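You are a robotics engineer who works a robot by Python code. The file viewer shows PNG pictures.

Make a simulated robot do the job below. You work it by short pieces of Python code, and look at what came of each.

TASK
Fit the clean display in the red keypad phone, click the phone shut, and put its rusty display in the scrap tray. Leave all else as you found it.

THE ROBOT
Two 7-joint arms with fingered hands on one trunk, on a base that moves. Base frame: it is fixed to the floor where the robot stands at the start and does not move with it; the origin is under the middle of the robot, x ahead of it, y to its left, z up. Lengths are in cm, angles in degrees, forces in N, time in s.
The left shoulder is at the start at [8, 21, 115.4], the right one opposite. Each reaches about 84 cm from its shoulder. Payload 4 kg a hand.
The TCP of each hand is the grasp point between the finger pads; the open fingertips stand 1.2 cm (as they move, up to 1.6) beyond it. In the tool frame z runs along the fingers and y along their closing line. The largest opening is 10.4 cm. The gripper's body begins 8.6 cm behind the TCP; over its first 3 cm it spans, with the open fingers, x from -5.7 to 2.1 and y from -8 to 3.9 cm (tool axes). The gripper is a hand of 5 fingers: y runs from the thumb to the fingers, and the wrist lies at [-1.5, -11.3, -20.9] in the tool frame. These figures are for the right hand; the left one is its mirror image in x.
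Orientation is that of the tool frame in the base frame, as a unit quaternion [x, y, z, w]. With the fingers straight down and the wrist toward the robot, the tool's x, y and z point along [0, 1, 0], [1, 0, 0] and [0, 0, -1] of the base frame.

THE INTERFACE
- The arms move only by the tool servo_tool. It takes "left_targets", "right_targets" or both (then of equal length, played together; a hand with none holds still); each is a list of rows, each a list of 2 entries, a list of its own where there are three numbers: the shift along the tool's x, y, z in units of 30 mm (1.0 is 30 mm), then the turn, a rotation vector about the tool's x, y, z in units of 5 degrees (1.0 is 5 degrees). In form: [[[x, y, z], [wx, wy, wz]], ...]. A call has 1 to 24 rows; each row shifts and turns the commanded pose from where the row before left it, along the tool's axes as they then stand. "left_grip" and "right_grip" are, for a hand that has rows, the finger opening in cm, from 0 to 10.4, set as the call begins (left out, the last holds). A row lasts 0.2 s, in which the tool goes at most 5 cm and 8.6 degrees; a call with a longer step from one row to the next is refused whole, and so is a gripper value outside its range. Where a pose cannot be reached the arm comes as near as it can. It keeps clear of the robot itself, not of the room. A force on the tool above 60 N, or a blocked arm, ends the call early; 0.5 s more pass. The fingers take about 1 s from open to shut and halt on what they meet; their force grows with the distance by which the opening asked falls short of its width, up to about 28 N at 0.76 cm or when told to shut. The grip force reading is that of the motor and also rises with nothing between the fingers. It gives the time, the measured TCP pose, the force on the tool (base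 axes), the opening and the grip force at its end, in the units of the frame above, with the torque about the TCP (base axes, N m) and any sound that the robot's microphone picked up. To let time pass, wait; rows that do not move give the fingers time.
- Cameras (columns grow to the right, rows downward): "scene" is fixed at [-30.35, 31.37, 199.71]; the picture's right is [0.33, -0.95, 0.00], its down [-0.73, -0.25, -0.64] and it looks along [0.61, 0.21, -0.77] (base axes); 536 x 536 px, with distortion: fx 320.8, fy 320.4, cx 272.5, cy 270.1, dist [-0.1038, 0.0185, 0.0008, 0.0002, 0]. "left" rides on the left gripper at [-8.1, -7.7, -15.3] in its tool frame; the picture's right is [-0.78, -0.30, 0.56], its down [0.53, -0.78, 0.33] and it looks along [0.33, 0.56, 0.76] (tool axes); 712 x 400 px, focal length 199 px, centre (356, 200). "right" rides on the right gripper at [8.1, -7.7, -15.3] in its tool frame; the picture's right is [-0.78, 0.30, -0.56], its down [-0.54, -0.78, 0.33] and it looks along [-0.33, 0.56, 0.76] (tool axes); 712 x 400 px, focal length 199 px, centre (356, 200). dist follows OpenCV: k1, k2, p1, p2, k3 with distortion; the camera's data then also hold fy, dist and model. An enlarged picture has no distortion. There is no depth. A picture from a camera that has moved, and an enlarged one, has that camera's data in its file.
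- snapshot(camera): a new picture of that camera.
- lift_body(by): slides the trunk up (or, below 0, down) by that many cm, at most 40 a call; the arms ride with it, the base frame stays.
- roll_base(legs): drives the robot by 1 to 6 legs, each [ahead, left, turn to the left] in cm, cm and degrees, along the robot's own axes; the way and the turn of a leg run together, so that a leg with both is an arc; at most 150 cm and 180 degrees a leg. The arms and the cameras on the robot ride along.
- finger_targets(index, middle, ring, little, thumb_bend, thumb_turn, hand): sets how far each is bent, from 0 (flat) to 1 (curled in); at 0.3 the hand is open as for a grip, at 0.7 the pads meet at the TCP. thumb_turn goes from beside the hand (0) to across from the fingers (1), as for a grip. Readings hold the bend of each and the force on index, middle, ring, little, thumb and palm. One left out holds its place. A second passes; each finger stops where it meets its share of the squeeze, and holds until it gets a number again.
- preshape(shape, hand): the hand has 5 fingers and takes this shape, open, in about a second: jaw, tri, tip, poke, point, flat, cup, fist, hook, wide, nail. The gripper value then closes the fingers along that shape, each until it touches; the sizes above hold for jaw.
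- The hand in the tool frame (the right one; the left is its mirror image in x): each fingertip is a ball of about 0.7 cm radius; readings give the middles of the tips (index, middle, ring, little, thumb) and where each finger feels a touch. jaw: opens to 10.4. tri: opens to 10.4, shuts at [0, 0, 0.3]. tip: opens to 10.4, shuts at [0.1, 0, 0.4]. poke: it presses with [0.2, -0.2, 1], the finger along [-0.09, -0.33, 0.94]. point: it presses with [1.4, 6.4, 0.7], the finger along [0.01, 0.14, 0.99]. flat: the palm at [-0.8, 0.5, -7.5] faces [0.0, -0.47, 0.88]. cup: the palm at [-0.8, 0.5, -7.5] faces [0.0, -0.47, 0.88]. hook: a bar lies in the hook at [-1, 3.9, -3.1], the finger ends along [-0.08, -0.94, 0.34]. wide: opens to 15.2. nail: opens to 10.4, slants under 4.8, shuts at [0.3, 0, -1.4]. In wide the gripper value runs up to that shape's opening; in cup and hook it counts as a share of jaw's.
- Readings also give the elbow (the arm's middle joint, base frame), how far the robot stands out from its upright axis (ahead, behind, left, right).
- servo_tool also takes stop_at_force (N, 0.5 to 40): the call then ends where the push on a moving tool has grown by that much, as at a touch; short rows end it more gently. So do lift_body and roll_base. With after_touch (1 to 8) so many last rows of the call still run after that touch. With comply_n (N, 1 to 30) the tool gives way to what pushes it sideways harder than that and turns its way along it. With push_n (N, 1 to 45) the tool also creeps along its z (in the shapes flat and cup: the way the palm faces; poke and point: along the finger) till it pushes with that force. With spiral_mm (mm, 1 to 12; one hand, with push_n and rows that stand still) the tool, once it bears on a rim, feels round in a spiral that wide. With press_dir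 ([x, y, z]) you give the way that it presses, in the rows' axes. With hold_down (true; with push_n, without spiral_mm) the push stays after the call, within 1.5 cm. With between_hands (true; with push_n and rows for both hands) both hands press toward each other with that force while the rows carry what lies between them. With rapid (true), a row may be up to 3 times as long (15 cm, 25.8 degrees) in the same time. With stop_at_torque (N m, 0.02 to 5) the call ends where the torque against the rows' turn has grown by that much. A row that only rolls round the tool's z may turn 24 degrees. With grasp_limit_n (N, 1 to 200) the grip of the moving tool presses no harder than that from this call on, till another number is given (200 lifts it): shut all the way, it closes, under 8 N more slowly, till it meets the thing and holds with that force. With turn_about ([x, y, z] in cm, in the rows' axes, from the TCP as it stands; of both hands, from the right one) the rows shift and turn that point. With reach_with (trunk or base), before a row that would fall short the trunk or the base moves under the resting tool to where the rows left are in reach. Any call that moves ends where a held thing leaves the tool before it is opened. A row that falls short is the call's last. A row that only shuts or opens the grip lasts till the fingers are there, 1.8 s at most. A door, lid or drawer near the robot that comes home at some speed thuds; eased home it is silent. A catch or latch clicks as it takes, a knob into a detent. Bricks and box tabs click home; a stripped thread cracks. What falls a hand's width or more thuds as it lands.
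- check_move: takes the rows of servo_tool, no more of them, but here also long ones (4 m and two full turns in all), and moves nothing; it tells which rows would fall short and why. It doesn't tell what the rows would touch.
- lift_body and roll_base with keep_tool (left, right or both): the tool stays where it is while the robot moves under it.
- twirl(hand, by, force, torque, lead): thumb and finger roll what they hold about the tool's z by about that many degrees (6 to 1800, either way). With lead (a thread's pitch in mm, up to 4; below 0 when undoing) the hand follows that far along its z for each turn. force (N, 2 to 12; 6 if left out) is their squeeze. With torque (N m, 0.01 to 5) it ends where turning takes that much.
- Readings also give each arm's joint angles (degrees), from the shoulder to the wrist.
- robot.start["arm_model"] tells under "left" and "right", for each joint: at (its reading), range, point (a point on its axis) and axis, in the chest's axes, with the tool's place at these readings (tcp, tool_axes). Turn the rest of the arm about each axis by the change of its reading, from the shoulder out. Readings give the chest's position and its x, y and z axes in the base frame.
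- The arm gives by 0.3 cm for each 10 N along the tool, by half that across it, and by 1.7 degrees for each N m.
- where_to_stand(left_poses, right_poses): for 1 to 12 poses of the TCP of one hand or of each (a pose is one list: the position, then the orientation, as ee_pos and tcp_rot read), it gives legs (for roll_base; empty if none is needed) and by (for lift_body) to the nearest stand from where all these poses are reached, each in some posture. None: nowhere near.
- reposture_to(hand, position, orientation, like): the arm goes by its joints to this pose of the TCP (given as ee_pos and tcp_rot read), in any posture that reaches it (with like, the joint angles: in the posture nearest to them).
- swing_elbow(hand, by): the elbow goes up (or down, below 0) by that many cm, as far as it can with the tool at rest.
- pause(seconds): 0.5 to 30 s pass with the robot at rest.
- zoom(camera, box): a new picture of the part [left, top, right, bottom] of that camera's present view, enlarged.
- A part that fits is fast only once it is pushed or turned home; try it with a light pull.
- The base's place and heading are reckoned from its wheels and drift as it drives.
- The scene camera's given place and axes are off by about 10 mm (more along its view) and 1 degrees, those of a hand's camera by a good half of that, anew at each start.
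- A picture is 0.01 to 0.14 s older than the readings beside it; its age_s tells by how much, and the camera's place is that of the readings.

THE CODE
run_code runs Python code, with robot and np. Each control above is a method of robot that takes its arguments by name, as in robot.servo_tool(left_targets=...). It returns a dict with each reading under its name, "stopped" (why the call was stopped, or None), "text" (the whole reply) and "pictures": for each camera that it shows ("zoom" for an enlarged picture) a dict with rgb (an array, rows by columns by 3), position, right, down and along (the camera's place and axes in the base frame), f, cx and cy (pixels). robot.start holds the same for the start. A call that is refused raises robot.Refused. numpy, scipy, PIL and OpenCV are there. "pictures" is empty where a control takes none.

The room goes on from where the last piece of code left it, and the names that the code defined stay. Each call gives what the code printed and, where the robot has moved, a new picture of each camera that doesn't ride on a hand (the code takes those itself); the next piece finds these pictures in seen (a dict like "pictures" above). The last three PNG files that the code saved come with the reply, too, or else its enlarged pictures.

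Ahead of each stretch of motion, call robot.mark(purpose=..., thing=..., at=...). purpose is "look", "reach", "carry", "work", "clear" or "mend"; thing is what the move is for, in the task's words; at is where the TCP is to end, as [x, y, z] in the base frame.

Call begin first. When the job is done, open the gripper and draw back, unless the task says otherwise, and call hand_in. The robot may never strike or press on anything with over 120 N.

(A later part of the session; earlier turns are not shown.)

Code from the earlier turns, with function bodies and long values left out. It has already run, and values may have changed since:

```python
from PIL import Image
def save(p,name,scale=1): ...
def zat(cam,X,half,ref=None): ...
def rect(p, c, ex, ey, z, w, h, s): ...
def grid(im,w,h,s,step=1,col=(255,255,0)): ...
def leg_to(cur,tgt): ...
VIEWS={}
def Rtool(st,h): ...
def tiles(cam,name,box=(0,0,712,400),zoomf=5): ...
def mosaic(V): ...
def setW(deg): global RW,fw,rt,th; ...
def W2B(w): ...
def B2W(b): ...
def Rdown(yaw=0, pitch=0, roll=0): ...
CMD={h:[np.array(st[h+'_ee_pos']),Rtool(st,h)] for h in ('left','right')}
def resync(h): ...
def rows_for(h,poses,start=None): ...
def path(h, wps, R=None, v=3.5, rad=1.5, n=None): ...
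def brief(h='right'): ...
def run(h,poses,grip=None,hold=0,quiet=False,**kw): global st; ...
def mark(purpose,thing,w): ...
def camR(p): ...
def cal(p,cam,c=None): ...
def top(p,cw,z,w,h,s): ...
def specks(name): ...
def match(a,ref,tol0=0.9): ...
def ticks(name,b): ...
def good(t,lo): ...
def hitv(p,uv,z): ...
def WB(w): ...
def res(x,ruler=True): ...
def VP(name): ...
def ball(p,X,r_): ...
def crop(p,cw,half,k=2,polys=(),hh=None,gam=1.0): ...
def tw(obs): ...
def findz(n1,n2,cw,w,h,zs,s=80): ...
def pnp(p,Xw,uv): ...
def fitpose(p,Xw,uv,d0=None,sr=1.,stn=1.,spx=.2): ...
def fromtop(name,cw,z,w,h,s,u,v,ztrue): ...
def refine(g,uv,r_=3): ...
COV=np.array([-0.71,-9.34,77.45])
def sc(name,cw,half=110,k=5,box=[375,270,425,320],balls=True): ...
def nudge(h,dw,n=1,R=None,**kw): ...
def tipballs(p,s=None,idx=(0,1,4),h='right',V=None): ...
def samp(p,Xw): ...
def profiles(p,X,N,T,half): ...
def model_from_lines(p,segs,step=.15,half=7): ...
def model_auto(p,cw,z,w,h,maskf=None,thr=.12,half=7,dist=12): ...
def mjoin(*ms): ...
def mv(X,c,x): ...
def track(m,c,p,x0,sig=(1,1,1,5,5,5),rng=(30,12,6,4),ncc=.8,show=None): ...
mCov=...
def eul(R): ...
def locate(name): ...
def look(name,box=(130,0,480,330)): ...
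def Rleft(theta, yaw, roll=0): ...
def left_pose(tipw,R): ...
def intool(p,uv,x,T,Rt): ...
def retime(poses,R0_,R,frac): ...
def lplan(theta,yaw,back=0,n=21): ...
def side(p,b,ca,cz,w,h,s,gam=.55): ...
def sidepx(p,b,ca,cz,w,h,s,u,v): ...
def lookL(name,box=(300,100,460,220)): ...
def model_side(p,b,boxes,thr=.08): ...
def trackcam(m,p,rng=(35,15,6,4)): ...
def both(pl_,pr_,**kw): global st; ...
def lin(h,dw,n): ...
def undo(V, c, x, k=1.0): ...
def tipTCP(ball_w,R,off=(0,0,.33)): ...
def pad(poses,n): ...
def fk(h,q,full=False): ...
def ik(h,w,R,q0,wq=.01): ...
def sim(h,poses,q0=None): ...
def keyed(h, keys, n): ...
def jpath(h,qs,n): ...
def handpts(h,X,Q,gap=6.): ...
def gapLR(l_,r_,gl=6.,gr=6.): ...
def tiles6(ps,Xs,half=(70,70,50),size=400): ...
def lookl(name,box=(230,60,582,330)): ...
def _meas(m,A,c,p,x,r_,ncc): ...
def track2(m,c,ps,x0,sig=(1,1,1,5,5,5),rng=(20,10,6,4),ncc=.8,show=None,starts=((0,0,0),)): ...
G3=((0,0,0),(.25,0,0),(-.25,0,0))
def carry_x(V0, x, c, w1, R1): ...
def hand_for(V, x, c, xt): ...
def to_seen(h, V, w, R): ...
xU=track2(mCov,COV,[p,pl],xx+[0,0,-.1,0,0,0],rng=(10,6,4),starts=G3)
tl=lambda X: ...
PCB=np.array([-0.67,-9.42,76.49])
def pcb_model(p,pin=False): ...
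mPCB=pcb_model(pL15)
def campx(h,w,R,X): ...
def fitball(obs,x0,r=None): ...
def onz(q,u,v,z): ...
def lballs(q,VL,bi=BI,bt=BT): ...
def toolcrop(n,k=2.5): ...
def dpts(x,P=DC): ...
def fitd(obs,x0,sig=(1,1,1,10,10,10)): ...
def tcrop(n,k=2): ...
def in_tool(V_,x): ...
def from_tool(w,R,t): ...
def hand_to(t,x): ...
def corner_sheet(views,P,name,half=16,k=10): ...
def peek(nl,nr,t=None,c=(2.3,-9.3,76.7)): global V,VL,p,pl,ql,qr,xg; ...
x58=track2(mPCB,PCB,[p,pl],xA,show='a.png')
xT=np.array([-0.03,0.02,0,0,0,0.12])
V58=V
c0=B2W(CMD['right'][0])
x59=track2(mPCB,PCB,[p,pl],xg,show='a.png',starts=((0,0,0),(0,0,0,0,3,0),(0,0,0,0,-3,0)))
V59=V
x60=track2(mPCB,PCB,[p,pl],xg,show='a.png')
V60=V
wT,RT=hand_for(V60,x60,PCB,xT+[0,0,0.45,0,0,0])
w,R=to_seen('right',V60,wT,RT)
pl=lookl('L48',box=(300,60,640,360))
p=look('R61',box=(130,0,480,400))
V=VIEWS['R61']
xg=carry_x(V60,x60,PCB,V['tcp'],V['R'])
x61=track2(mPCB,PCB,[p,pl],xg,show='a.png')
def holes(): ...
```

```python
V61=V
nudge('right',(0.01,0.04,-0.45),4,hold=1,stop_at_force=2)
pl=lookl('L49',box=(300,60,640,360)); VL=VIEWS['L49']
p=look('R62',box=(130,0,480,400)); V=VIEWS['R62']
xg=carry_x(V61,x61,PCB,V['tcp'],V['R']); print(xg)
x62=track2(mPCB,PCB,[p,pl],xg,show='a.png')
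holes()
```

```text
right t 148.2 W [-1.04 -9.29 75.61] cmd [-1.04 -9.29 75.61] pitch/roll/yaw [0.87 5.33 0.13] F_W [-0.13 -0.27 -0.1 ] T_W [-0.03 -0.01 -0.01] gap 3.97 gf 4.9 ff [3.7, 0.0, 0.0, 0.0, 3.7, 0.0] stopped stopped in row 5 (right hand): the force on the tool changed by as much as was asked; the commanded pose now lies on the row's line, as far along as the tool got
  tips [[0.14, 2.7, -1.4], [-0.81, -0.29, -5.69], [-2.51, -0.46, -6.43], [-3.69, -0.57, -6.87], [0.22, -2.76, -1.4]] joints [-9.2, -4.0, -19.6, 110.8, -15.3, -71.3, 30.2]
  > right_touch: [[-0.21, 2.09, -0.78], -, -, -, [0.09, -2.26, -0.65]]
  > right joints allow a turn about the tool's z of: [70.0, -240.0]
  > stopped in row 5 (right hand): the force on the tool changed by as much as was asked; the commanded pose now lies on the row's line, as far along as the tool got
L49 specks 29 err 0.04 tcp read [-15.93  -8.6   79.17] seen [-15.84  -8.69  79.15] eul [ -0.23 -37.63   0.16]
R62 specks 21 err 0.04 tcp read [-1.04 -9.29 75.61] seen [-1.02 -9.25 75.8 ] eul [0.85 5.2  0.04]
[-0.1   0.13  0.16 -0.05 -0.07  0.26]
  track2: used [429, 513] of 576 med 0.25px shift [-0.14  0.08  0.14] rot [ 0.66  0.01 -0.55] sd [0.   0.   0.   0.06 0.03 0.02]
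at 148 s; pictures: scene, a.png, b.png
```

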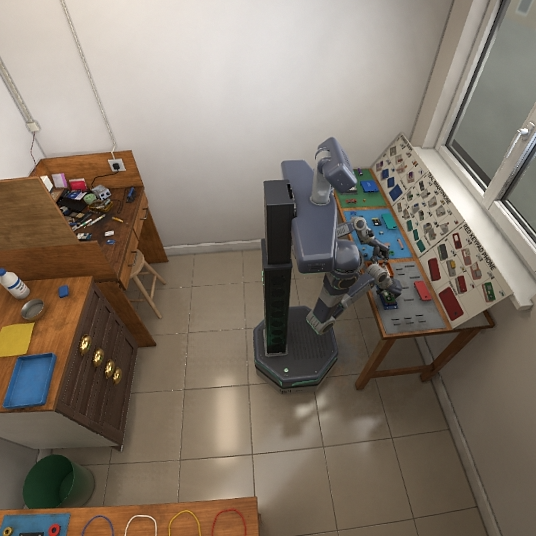

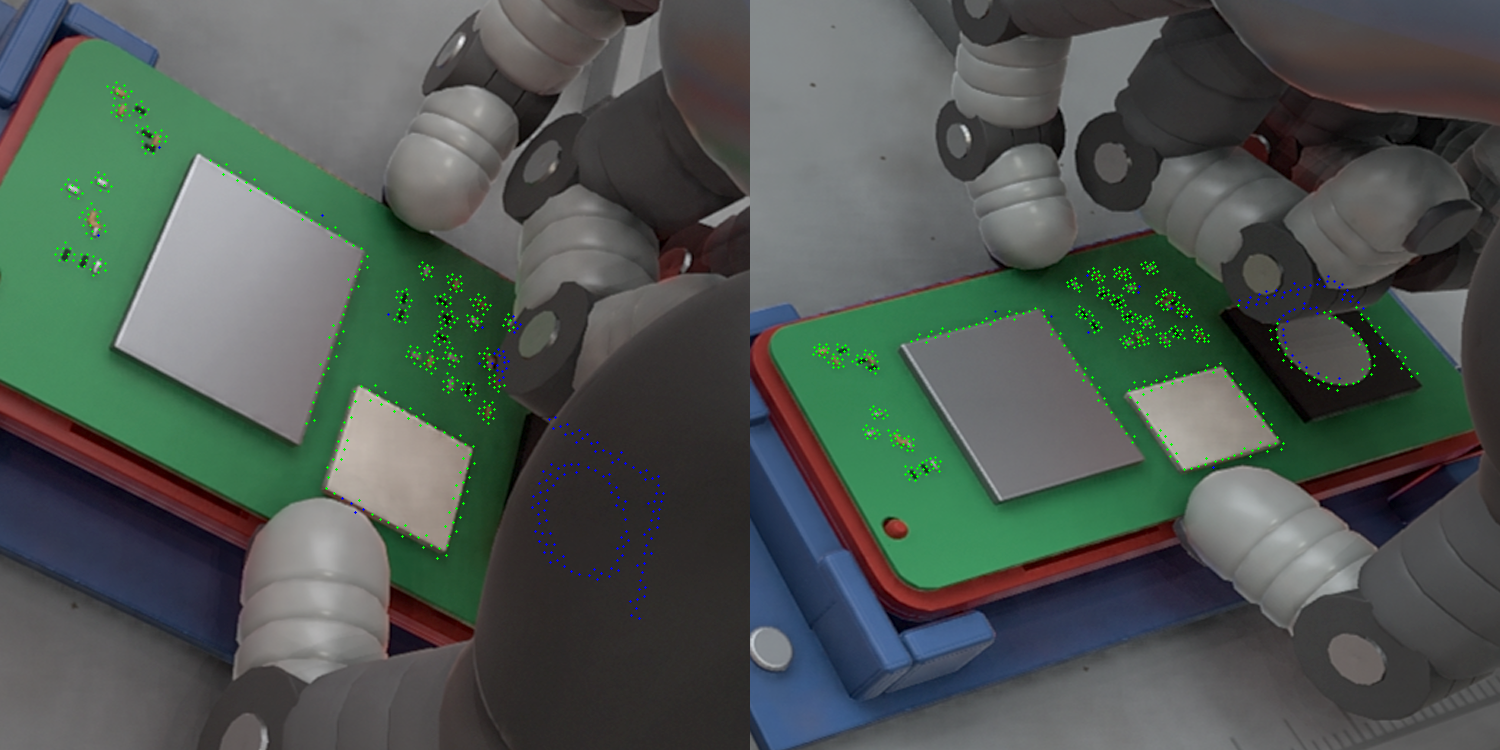

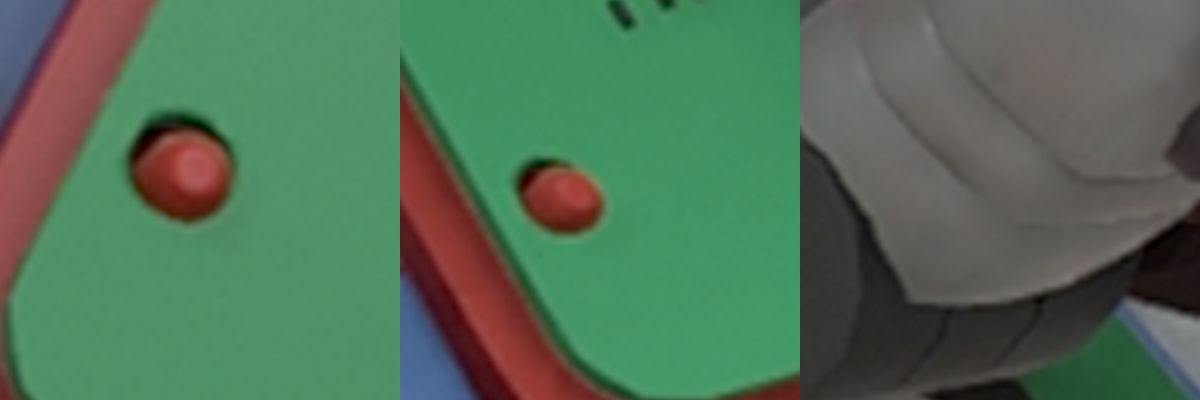

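```python
mark('clear','circuit board',(-1.0,-9.25,78.2))
nudge('right',(0.04,-0.06,0),1,grip=4.5,hold=2,quiet=True)
run('right',path('right',[B2W(CMD['right'][0])+[0,0,2.4]],n=4))
pl=lookl('L50',box=(300,60,640,360)); VL=VIEWS['L50']
p=look('R63',box=(130,0,480,400)); V=VIEWS['R63']
x63=track2(mPCB,PCB,[p,pl],xT,show='a.png')
holes()
Image.fromarray(np.vstack([grid(top(pl,(-0.7,-9.35),76.4,13,6.2,120),13,6.2,120),grid(top(p,(-0.7,-9.35),76.4,13,6.2,120),13,6.2,120)])).save('c.png')
```

```text
right t 150.9 W [-1.   -9.45 78.19] cmd [-1.   -9.35 78.01] pitch/roll/yaw [0.95 5.19 0.02] F_W [ 0.37 -1.07  0.6 ] T_W [ 0.01 -0.03  0.  ] gap 4.39 gf 0.0 ff [0.1, 0.0, 0.1, 0.0, 0.0, 0.0] stopped None
  tips [[0.16, 2.89, -1.43], [-0.83, -0.4, -4.7], [-2.46, -0.66, -5.61], [-3.61, -0.79, -6.25], [0.22, -2.97, -1.46]] joints [-9.6, -2.2, -20.0, 114.2, -14.8, -76.4, 29.7]
  > right joints allow a turn about the tool's z of: [60.0, -240.0]
L50 specks 28 err 0.04 tcp read [-15.93  -8.6   79.17] seen [-15.84  -8.7   79.15] eul [ -0.23 -37.63   0.17]
R63 specks 25 err 0.03 tcp read [-1.   -9.45 78.19] seen [-1.   -9.38 78.18] eul [0.92 5.19 0.01]
  track2: used [484, 564] of 576 med 0.23px shift [-0.1   0.05  0.16] rot [-0.07  0.05 -0.36] sd [0.   0.   0.   0.06 0.03 0.02]
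at 151 s; pictures: scene, a.png, b.png, c.png
```

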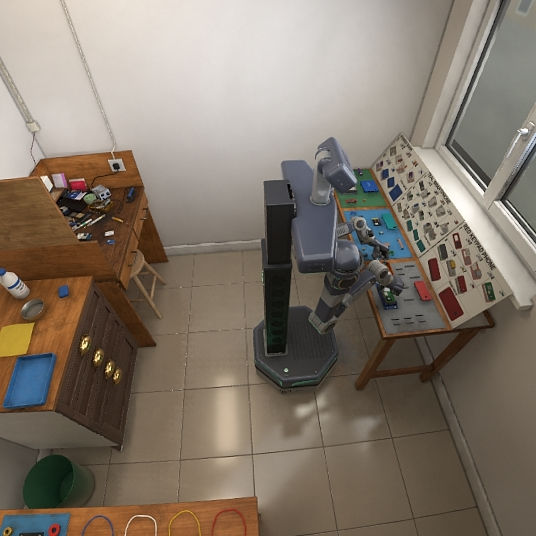

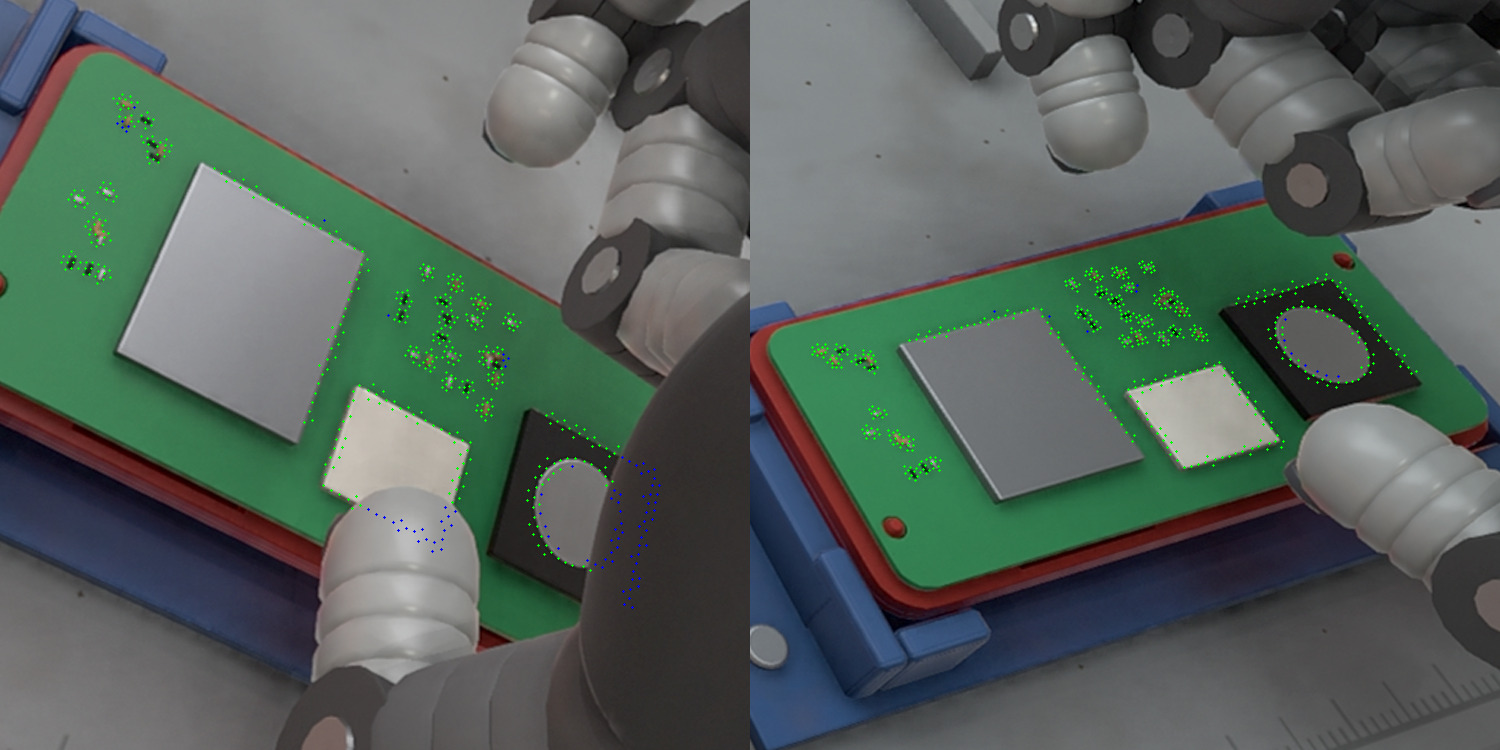

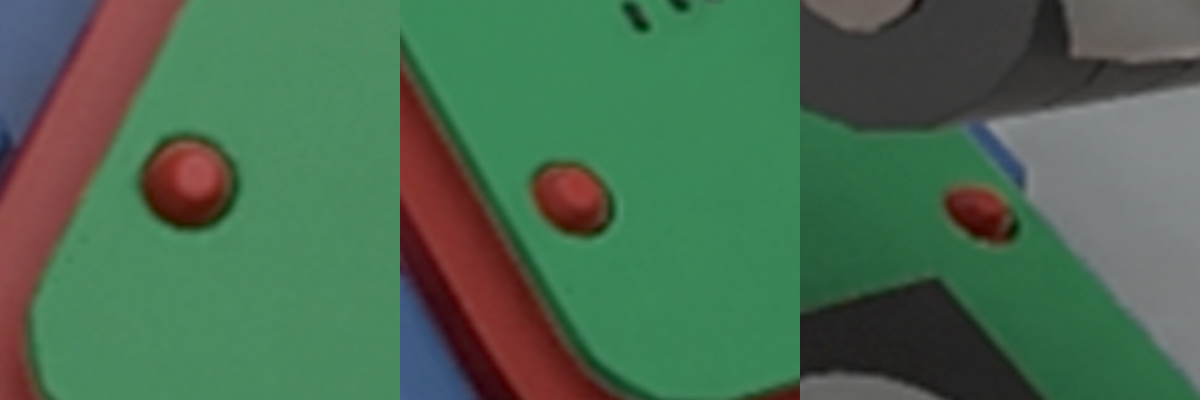

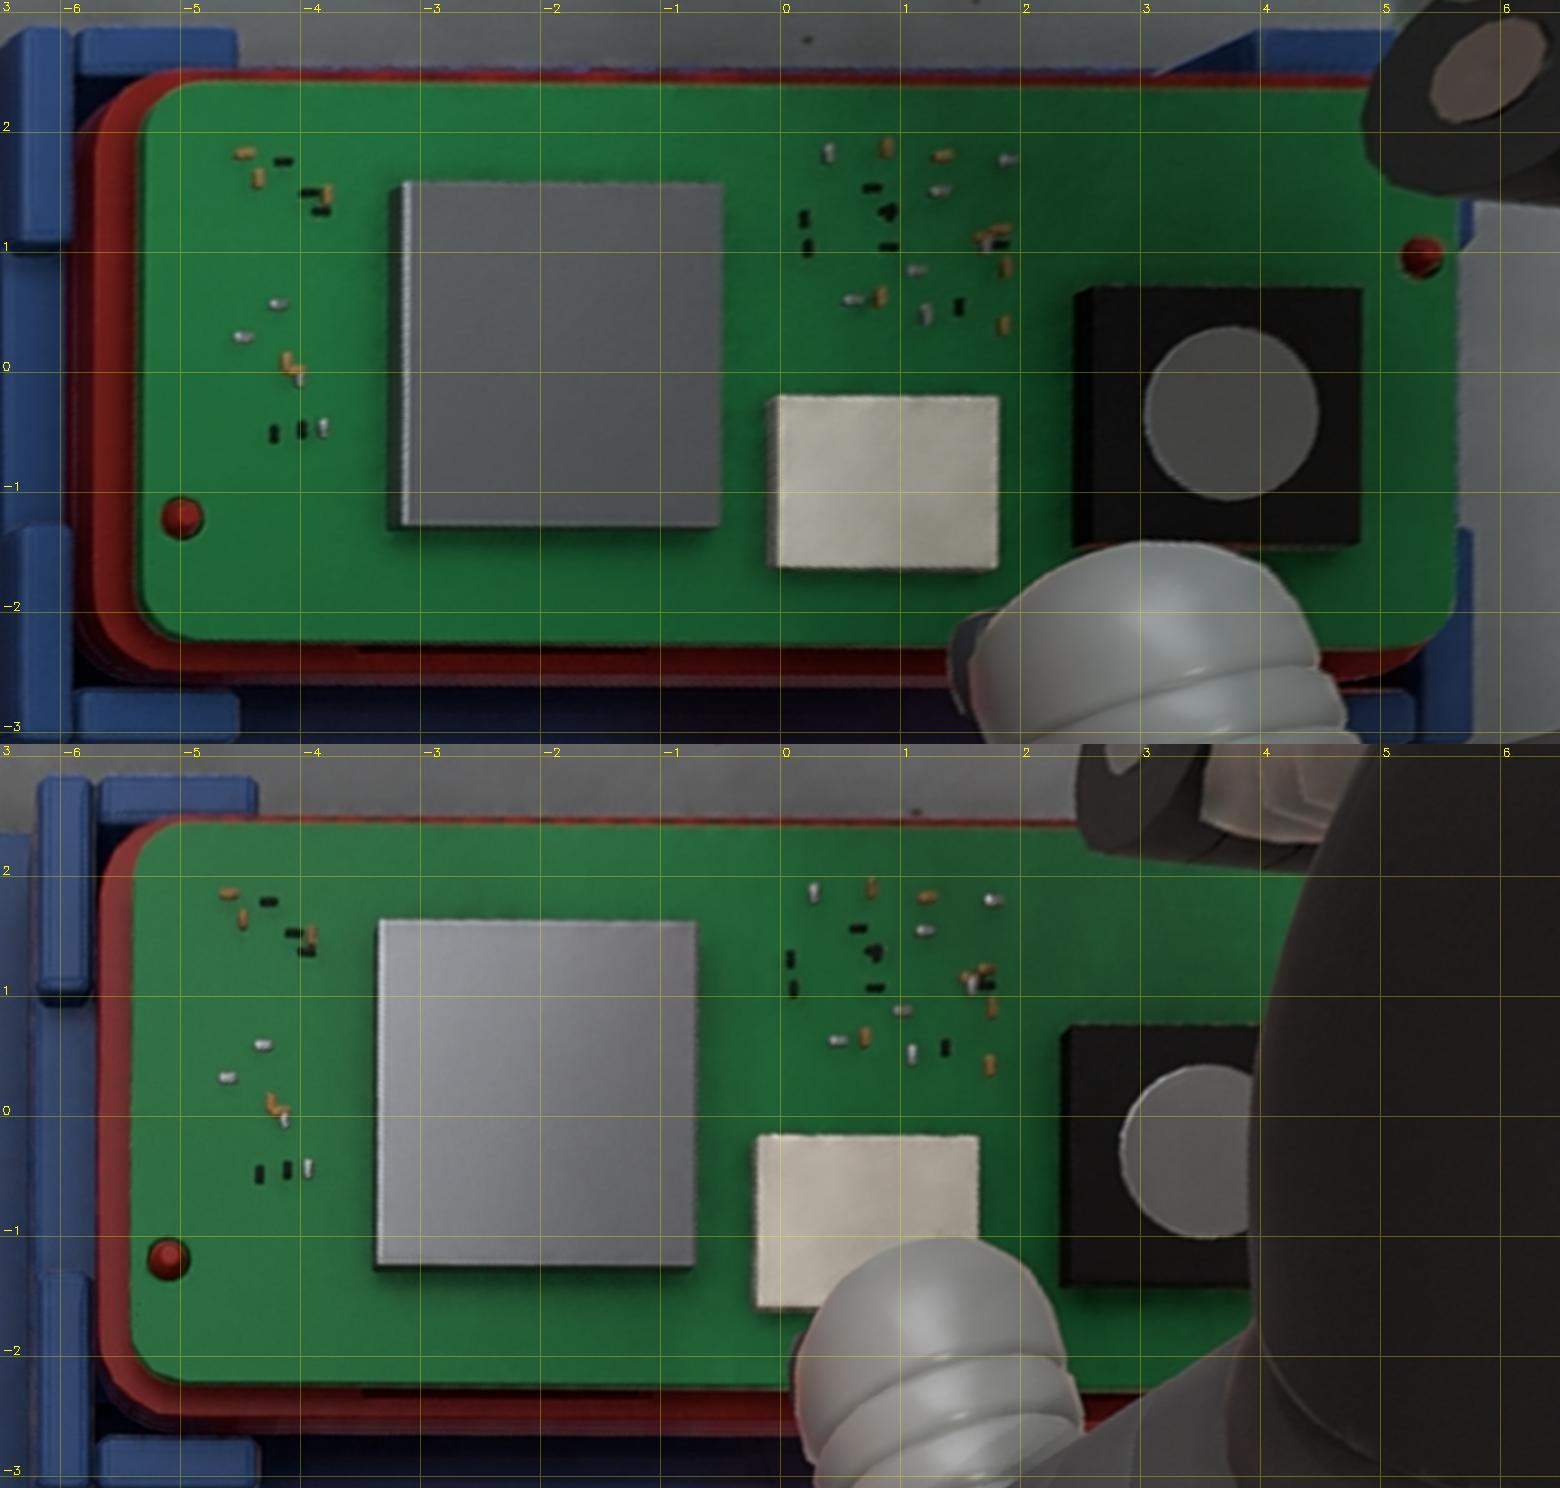

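```python
mark('work','circuit board',(-0.4,-9.4,75.95))
w,R=to_seen('right',V,(-0.4,-9.4,76.7),Rdown())
run('right',path('right',[w],R,n=5),grip=0.3,grasp_limit_n=10,quiet=True)
nudge('right',(0,0,-1.0),8,stop_at_force=5)
pl=lookl('L51',box=(300,60,640,360)); VL=VIEWS['L51']
p=look('R64',box=(130,0,480,400)); V=VIEWS['R64']
x64=track2(mPCB,PCB,[p,pl],x63,show='a.png')
holes()
```

```text
right t 154.4 W [-0.24 -9.38 75.87] cmd [-0.4  -9.37 75.53] pitch/roll/yaw [ 0.11 -0.03  0.07] F_W [-0.03 -0.76  4.1 ] T_W [-0.03  0.04  0.02] gap 0.35 gf 0.2 ff [0.3, 0.0, 0.1, 0.1, 3.2, 0.0] stopped None
  tips [[0.38, 0.72, -1.22], [-0.83, -0.4, -4.7], [-2.51, -0.71, -5.51], [-3.57, -0.77, -6.24], [0.24, -0.85, -1.57]] joints [-10.7, -1.9, -21.0, 110.0, -19.5, -76.1, 30.5]
  > right_touch: [-, -, -, -, [0.07, -0.71, -0.78]]
  > right joints allow a turn about the tool's z of: [60.0, -240.0]
  > heard: snap
L51 specks 32 err 0.04 tcp read [-15.94  -8.62  79.17] seen [-15.85  -8.72  79.15] eul [ -0.23 -37.64   0.17]
R64 specks 26 err 0.03 tcp read [-0.24 -9.38 75.87] seen [-0.42 -9.36 75.91] eul [0.08 0.01 0.02]
  track2: used [271, 303] of 576 med 0.27px shift [-0.1   0.08  0.03] rot [ 0.02  0.   -0.32] sd [0.   0.   0.   0.1  0.03 0.02]
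at 154 s; pictures: scene, a.png, b.png
```

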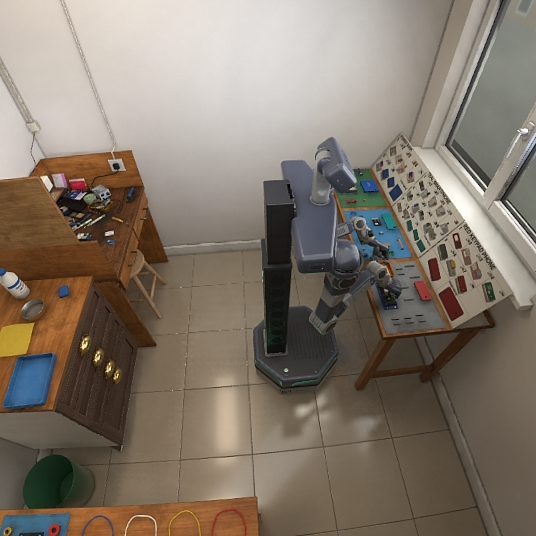

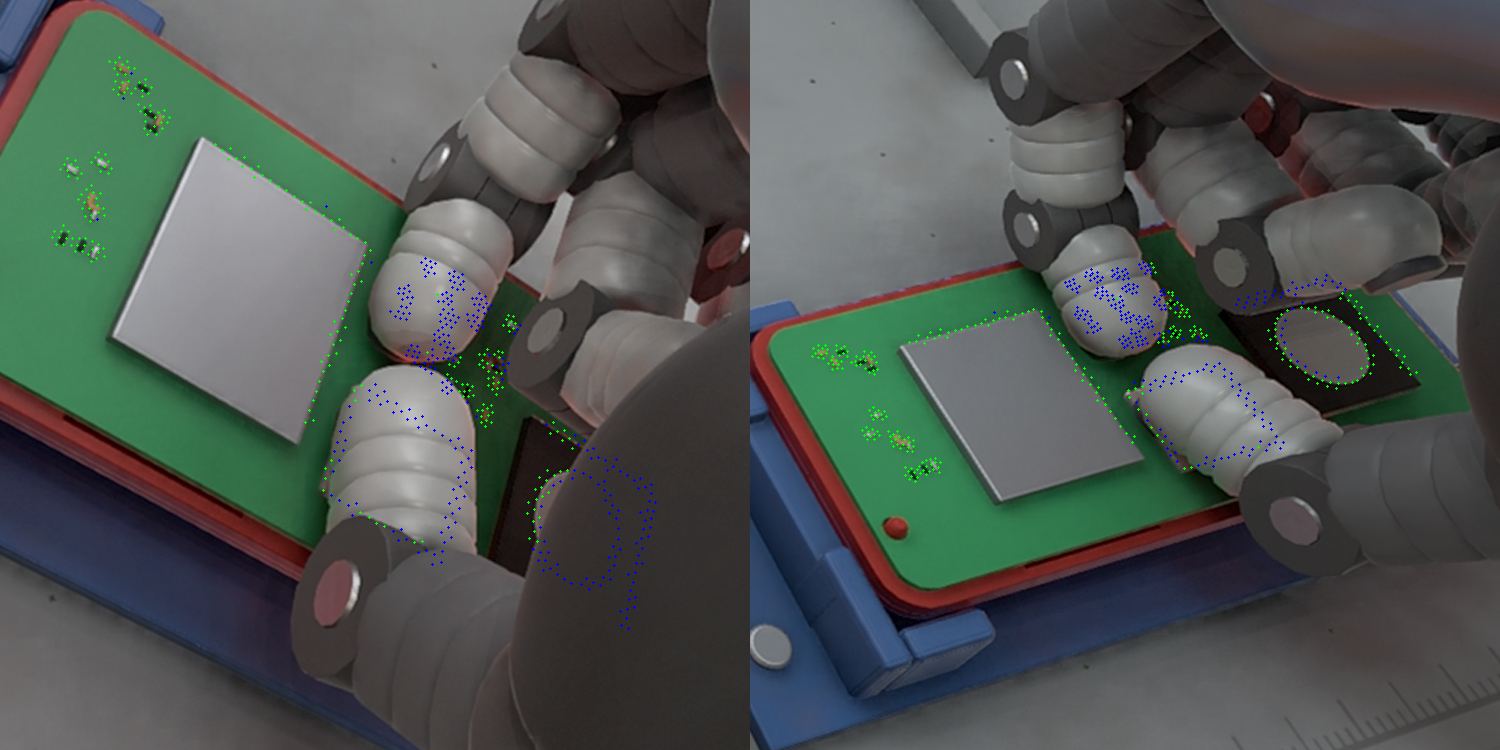

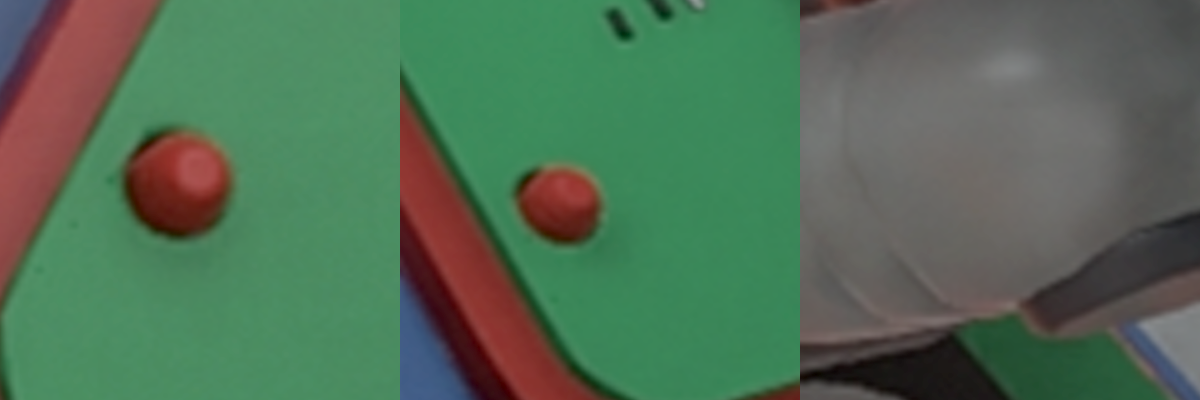

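```python
for n,V_ in VIEWS.items():
    if 'st' in V_:
        h_=[l for l in V_['st']['text'].split('\n') if 'heard' in l]
        if h_: print(n,V_['st']['time'],h_)
print(G3)
xU=track2(mCov,COV,[VP('L47'),VP('R44')],xU,show='a.png',starts=G3)
for n in ('R4','R5','R6','R7','R21','R22'): print(n,VIEWS[n].get('tcp'),eul(VIEWS[n]['R']) if 'R' in VIEWS[n] else None,VIEWS[n]['st']['right_fingertips'],VIEWS[n]['st']['right_finger forces'],VIEWS[n]['st'].get('right_touch'),VIEWS[n]['st']['right_grip_force'])
```

```text
L11 66.4 ['heard: pop, pop']
R17 66.4 ['heard: pop, pop']
L51 154.4 ['heard: snap']
R64 154.4 ['heard: snap']
((0, 0, 0), (0.25, 0, 0), (-0.25, 0, 0))
  track2: used [210, 189] of 334 med 0.14px shift [-0.05 18.21 -1.16] rot [-0.19  0.    0.48] sd [0.   0.   0.   0.08 0.03 0.05]
R4 [-0.65 -9.21 77.9 ] [-0.15 -0.05 -0.15] [[0.93, 3.79, 0.43], [-0.9, 3.79, 0.38], [-2.46, -0.81, -5.48], [-3.6, -0.75, -6.22], [0.01, -3.87, 0.31]] [0.0, 0.0, 0.0, 0.0, 0.1, 0.0] None 0.2
R5 [-0.58 -9.14 77.74] [-0.1  -0.04 -0.16] [[0.91, 2.8, 0.35], [-0.78, 2.73, 0.4], [-2.5, -0.69, -5.71], [-3.6, -0.83, -6.48], [-0.02, -3.16, 0.24]] [6.2, 5.2, 0.0, 0.1, 11.4, 0.0] [[0.88, 2.25, 0.39], [-0.75, 2.28, 0.38], None, None, [-0.07, -2.7, 0.31]] 14.0
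R6 [-0.59 -9.18 78.97] [-0.08 -0.03 -0.17] [[0.91, 2.8, 0.35], [-0.81, 2.8, 0.42], [-2.51, -0.36, -6.64], [-3.68, -0.62, -7.01], [-0.02, -3.16, 0.24]] [7.1, 6.7, 0.0, 0.1, 13.7, 0.1] [[0.87, 2.32, 0.38], [-0.97, 2.31, 0.39], None, None, [0.06, -2.66, 0.33]] 14.0
R7 [-0.65 -9.13 77.78] [-0.11 -0.06 -0.2 ] [[0.96, 2.67, 0.35], [-0.81, 2.8, 0.42], [-2.51, -0.36, -6.64], [-3.68, -0.62, -7.01], [-0.11, -3.19, 0.27]] [7.2, 6.6, 0.0, 0.0, 13.7, 0.1] [[0.86, 2.27, 0.36], [-0.92, 2.38, 0.41], None, None, [-0.13, -2.71, 0.3]] 14.0
R21 [ 0.91  9.03 77.67] [ 0.64 41.62  0.51] [[0.1, 2.7, 0.38], [-0.88, -0.19, -5.76], [-2.49, -0.54, -6.58], [-3.78, -0.53, -6.96], [0.06, -3.04, 0.31]] [17.6, 0.0, 0.0, 0.1, 17.7, 0.1] [[0.16, 2.35, 0.37], None, None, None, [0.08, -2.63, 0.27]] 18.0
R22 [ 0.83  9.03 76.4 ] [-0.26 43.44 -0.12] [[0.1, 2.7, 0.38], [-0.88, -0.19, -5.76], [-2.49, -0.54, -6.58], [-3.78, -0.53, -6.96], [0.06, -3.04, 0.31]] [17.8, 0.1, 0.0, 0.0, 17.7, 0.1] [[0.08, 2.26, 0.31], None, None, None, [0.09, -2.72, 0.28]] 18.5
at 154 s; pictures: a.png
```

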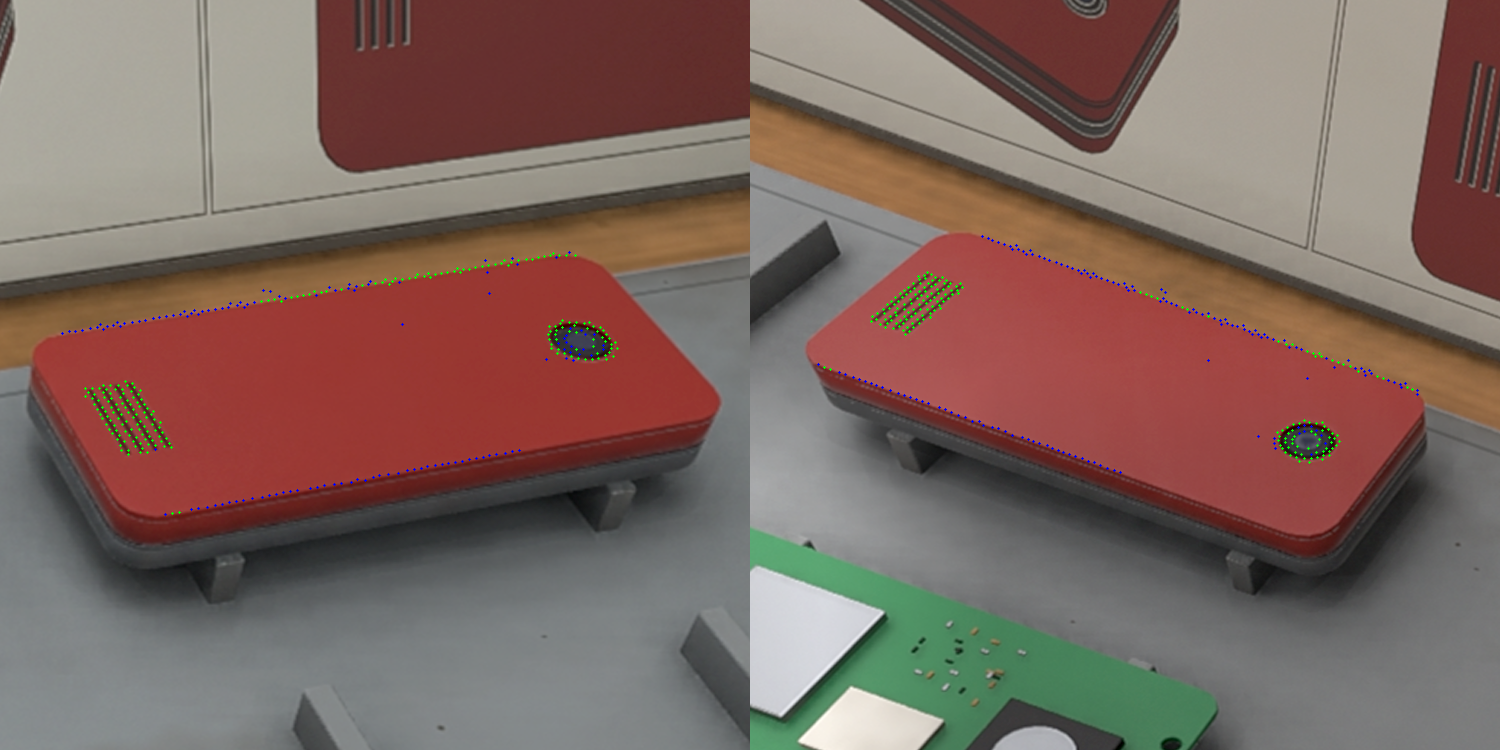

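```python
nudge('right',(0,0,-0.35),3,stop_at_force=4)
mark('reach','back cover with frame',(-0.76,8.95,76.35))
c0=B2W(CMD['right'][0])
run('right',path('right',[(c0[0],c0[1],78.3),(-0.6,-3.0,80.3)],n=6,rad=1.5),grip=3.5,quiet=True)
st=robot.preshape(shape='tri',hand='right')
run('right',path('right',[(-0.8,8.7,79.6),(-0.8,8.7,78.0)],Rdown(0.5),n=8,rad=1.2),grip=6.2,hold=1,grasp_limit_n=14)
pl=lookl('L52',box=(300,60,640,360)); VL=VIEWS['L52']
p=look('R65',box=(130,60,480,400)); V=VIEWS['R65']
x65=track2(mPCB,PCB,[pl],x64,show='a.png')
cU=np.array(COV)+xU[:3]
save(crop(p,cU,330,1.4,tipballs(p,V=V),gam=.7),'b.png')
Image.fromarray(grid(top(pl,(-0.7,-9.35),76.33,13,6.2,120),13,6.2,120)).save('c.png')
```

```text
right t 155.6 W [-0.35 -9.26 75.98] cmd [-0.35 -9.26 75.98] pitch/roll/yaw [0.   0.   0.07] F_W [-0.59  0.39  1.6 ] T_W [-0.    0.01  0.03] gap 0.25 gf 0.1 ff [0.0, 0.0, 0.0, 0.1, 1.7, 0.1] stopped stopped in row 3 (right hand): the force on the tool changed by as much as was asked; the commanded pose now lies on the row's line, as far along as the tool got
  tips [[0.4, 0.88, -1.3], [-0.83, -0.4, -4.7], [-2.51, -0.71, -5.51], [-3.57, -0.77, -6.24], [0.29, -0.97, -1.54]] joints [-10.6, -1.7, -21.0, 110.1, -19.4, -76.4, 30.4]
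  > right_touch: [-, -, -, -, [-0.01, -0.4, -0.65]]
  > right joints allow a turn about the tool's z of: [60.0, -240.0]
  > stopped in row 3 (right hand): the force on the tool changed by as much as was asked; the commanded pose now lies on the row's line, as far along as the tool got
right t 160.3 W [-0.84  8.5  77.84] cmd [-0.8  8.7 78. ] pitch/roll/yaw [-0.25 -0.06  0.54] F_W [-0.53 -0.19 -0.4 ] T_W [0.   0.   0.01] gap 6.08 gf 0.1 ff [0.0, 0.0, 0.1, 0.0, 0.1, 0.0] stopped None
  tips [[0.81, 3.78, 0.34], [-0.81, 3.74, 0.42], [-2.51, -0.71, -5.51], [-3.73, -0.81, -6.17], [-0.02, -3.93, 0.3]] joints [-8.8, 30.9, -16.0, 76.5, -6.6, -72.5, 24.4]
  > right joints allow a turn about the tool's z of: [100.0, -110.0]
L52 specks 41 err 0.05 tcp read [-15.93  -8.61  79.17] seen [-15.84  -8.71  79.15] eul [ -0.22 -37.64   0.16]
R65 specks 27 err 0.07 tcp read [-0.84  8.5  77.84] seen [-0.94  8.77 77.95] eul [-0.26 -0.1   0.56]
  track2: used [570] of 576 med 0.18px shift [-0.05  0.02  0.03] rot [-0.    0.02 -0.15] sd [0.01 0.01 0.02 0.07 0.06 0.03]
at 160 s; pictures: scene, a.png, b.png, c.png
```

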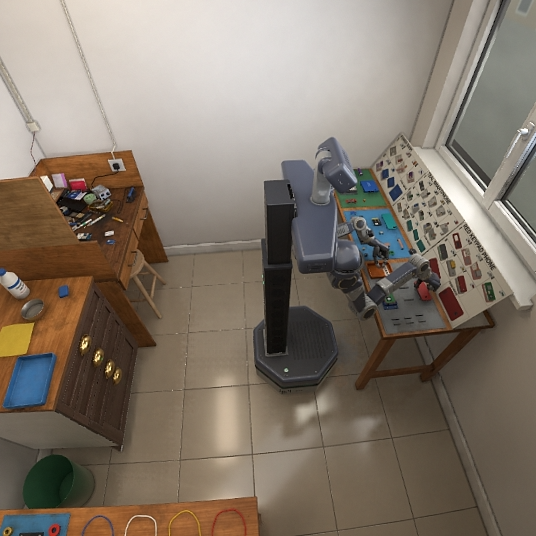

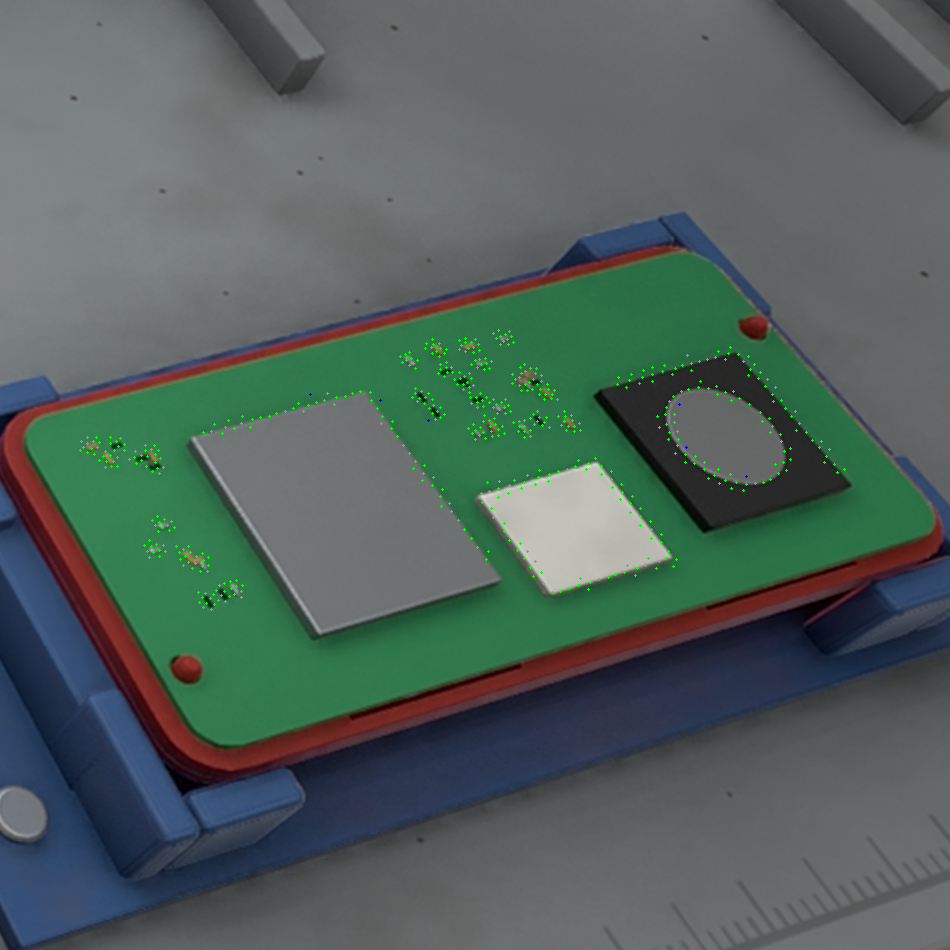

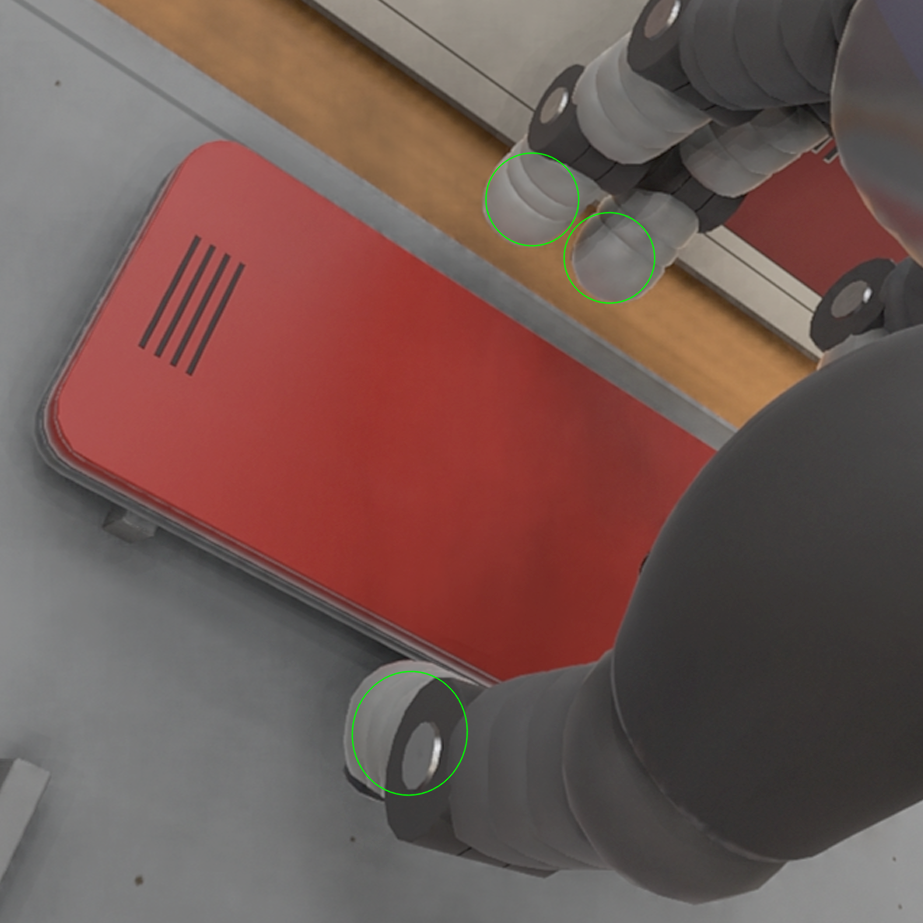

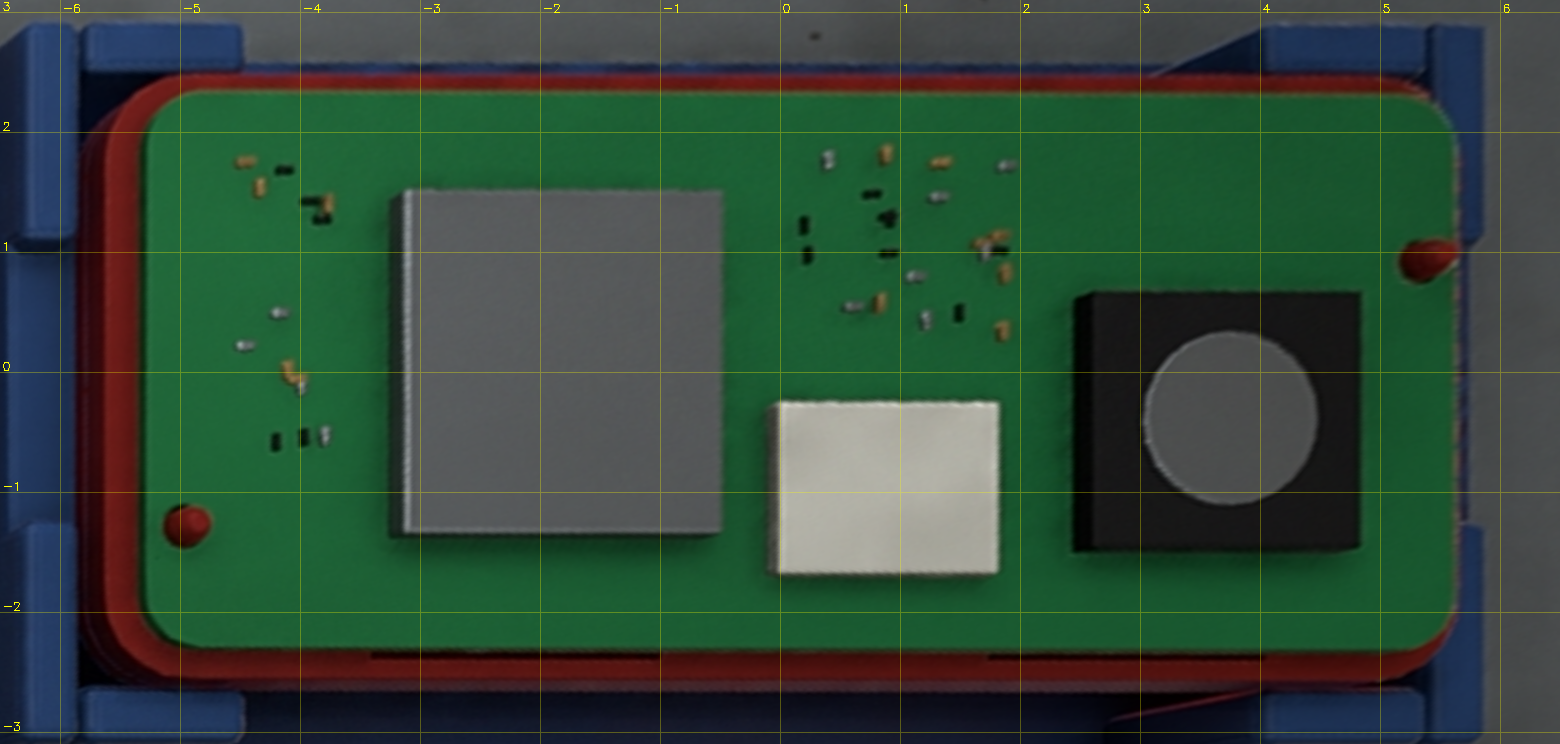

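```python
w,R=to_seen('right',V,(-0.76,9.05,76.36),Rdown(0.5))
c0=B2W(CMD['right'][0])
run('right',path('right',[(w[0],w[1],c0[2]-0.5),w],R,n=5,rad=.4),hold=1,stop_at_force=3)
pl=lookl('L53',box=(300,60,640,360)); VL=VIEWS['L53']
p=look('R66',box=(130,60,480,400)); V=VIEWS['R66']
save(crop(p,cU,330,1.4,tipballs(p,V=V),gam=.7),'a.png'); save(crop(pl,cU,200,2.4,tipballs(pl,V=V),gam=.7),'b.png')
```

```text
right t 162.2 W [-0.72  8.7  76.11] cmd [-0.62  8.98 76.41] pitch/roll/yaw [ 0.2  -0.16  0.65] F_W [ 0.49 -0.13  0.  ] T_W [0.03 0.03 0.01] gap 6.08 gf 0.0 ff [0.0, 0.0, 0.0, 0.0, 0.0, 0.0] stopped None
  tips [[0.81, 3.78, 0.34], [-0.81, 3.74, 0.42], [-2.51, -0.71, -5.51], [-3.73, -0.81, -6.17], [-0.02, -3.93, 0.3]] joints [-8.5, 29.6, -16.1, 74.5, -7.1, -68.8, 24.7]
  > right joints allow a turn about the tool's z of: [90.0, -110.0]
L53 specks 40 err 0.04 tcp read [-15.94  -8.6   79.17] seen [-15.85  -8.7   79.15] eul [ -0.23 -37.64   0.16]
R66 specks 21 err 0.10 tcp read [-0.72  8.7  76.11] seen [-0.69  8.99 76.12] eul [ 0.2  -0.15  0.58]
at 162 s; pictures: scene, a.png, b.png
```

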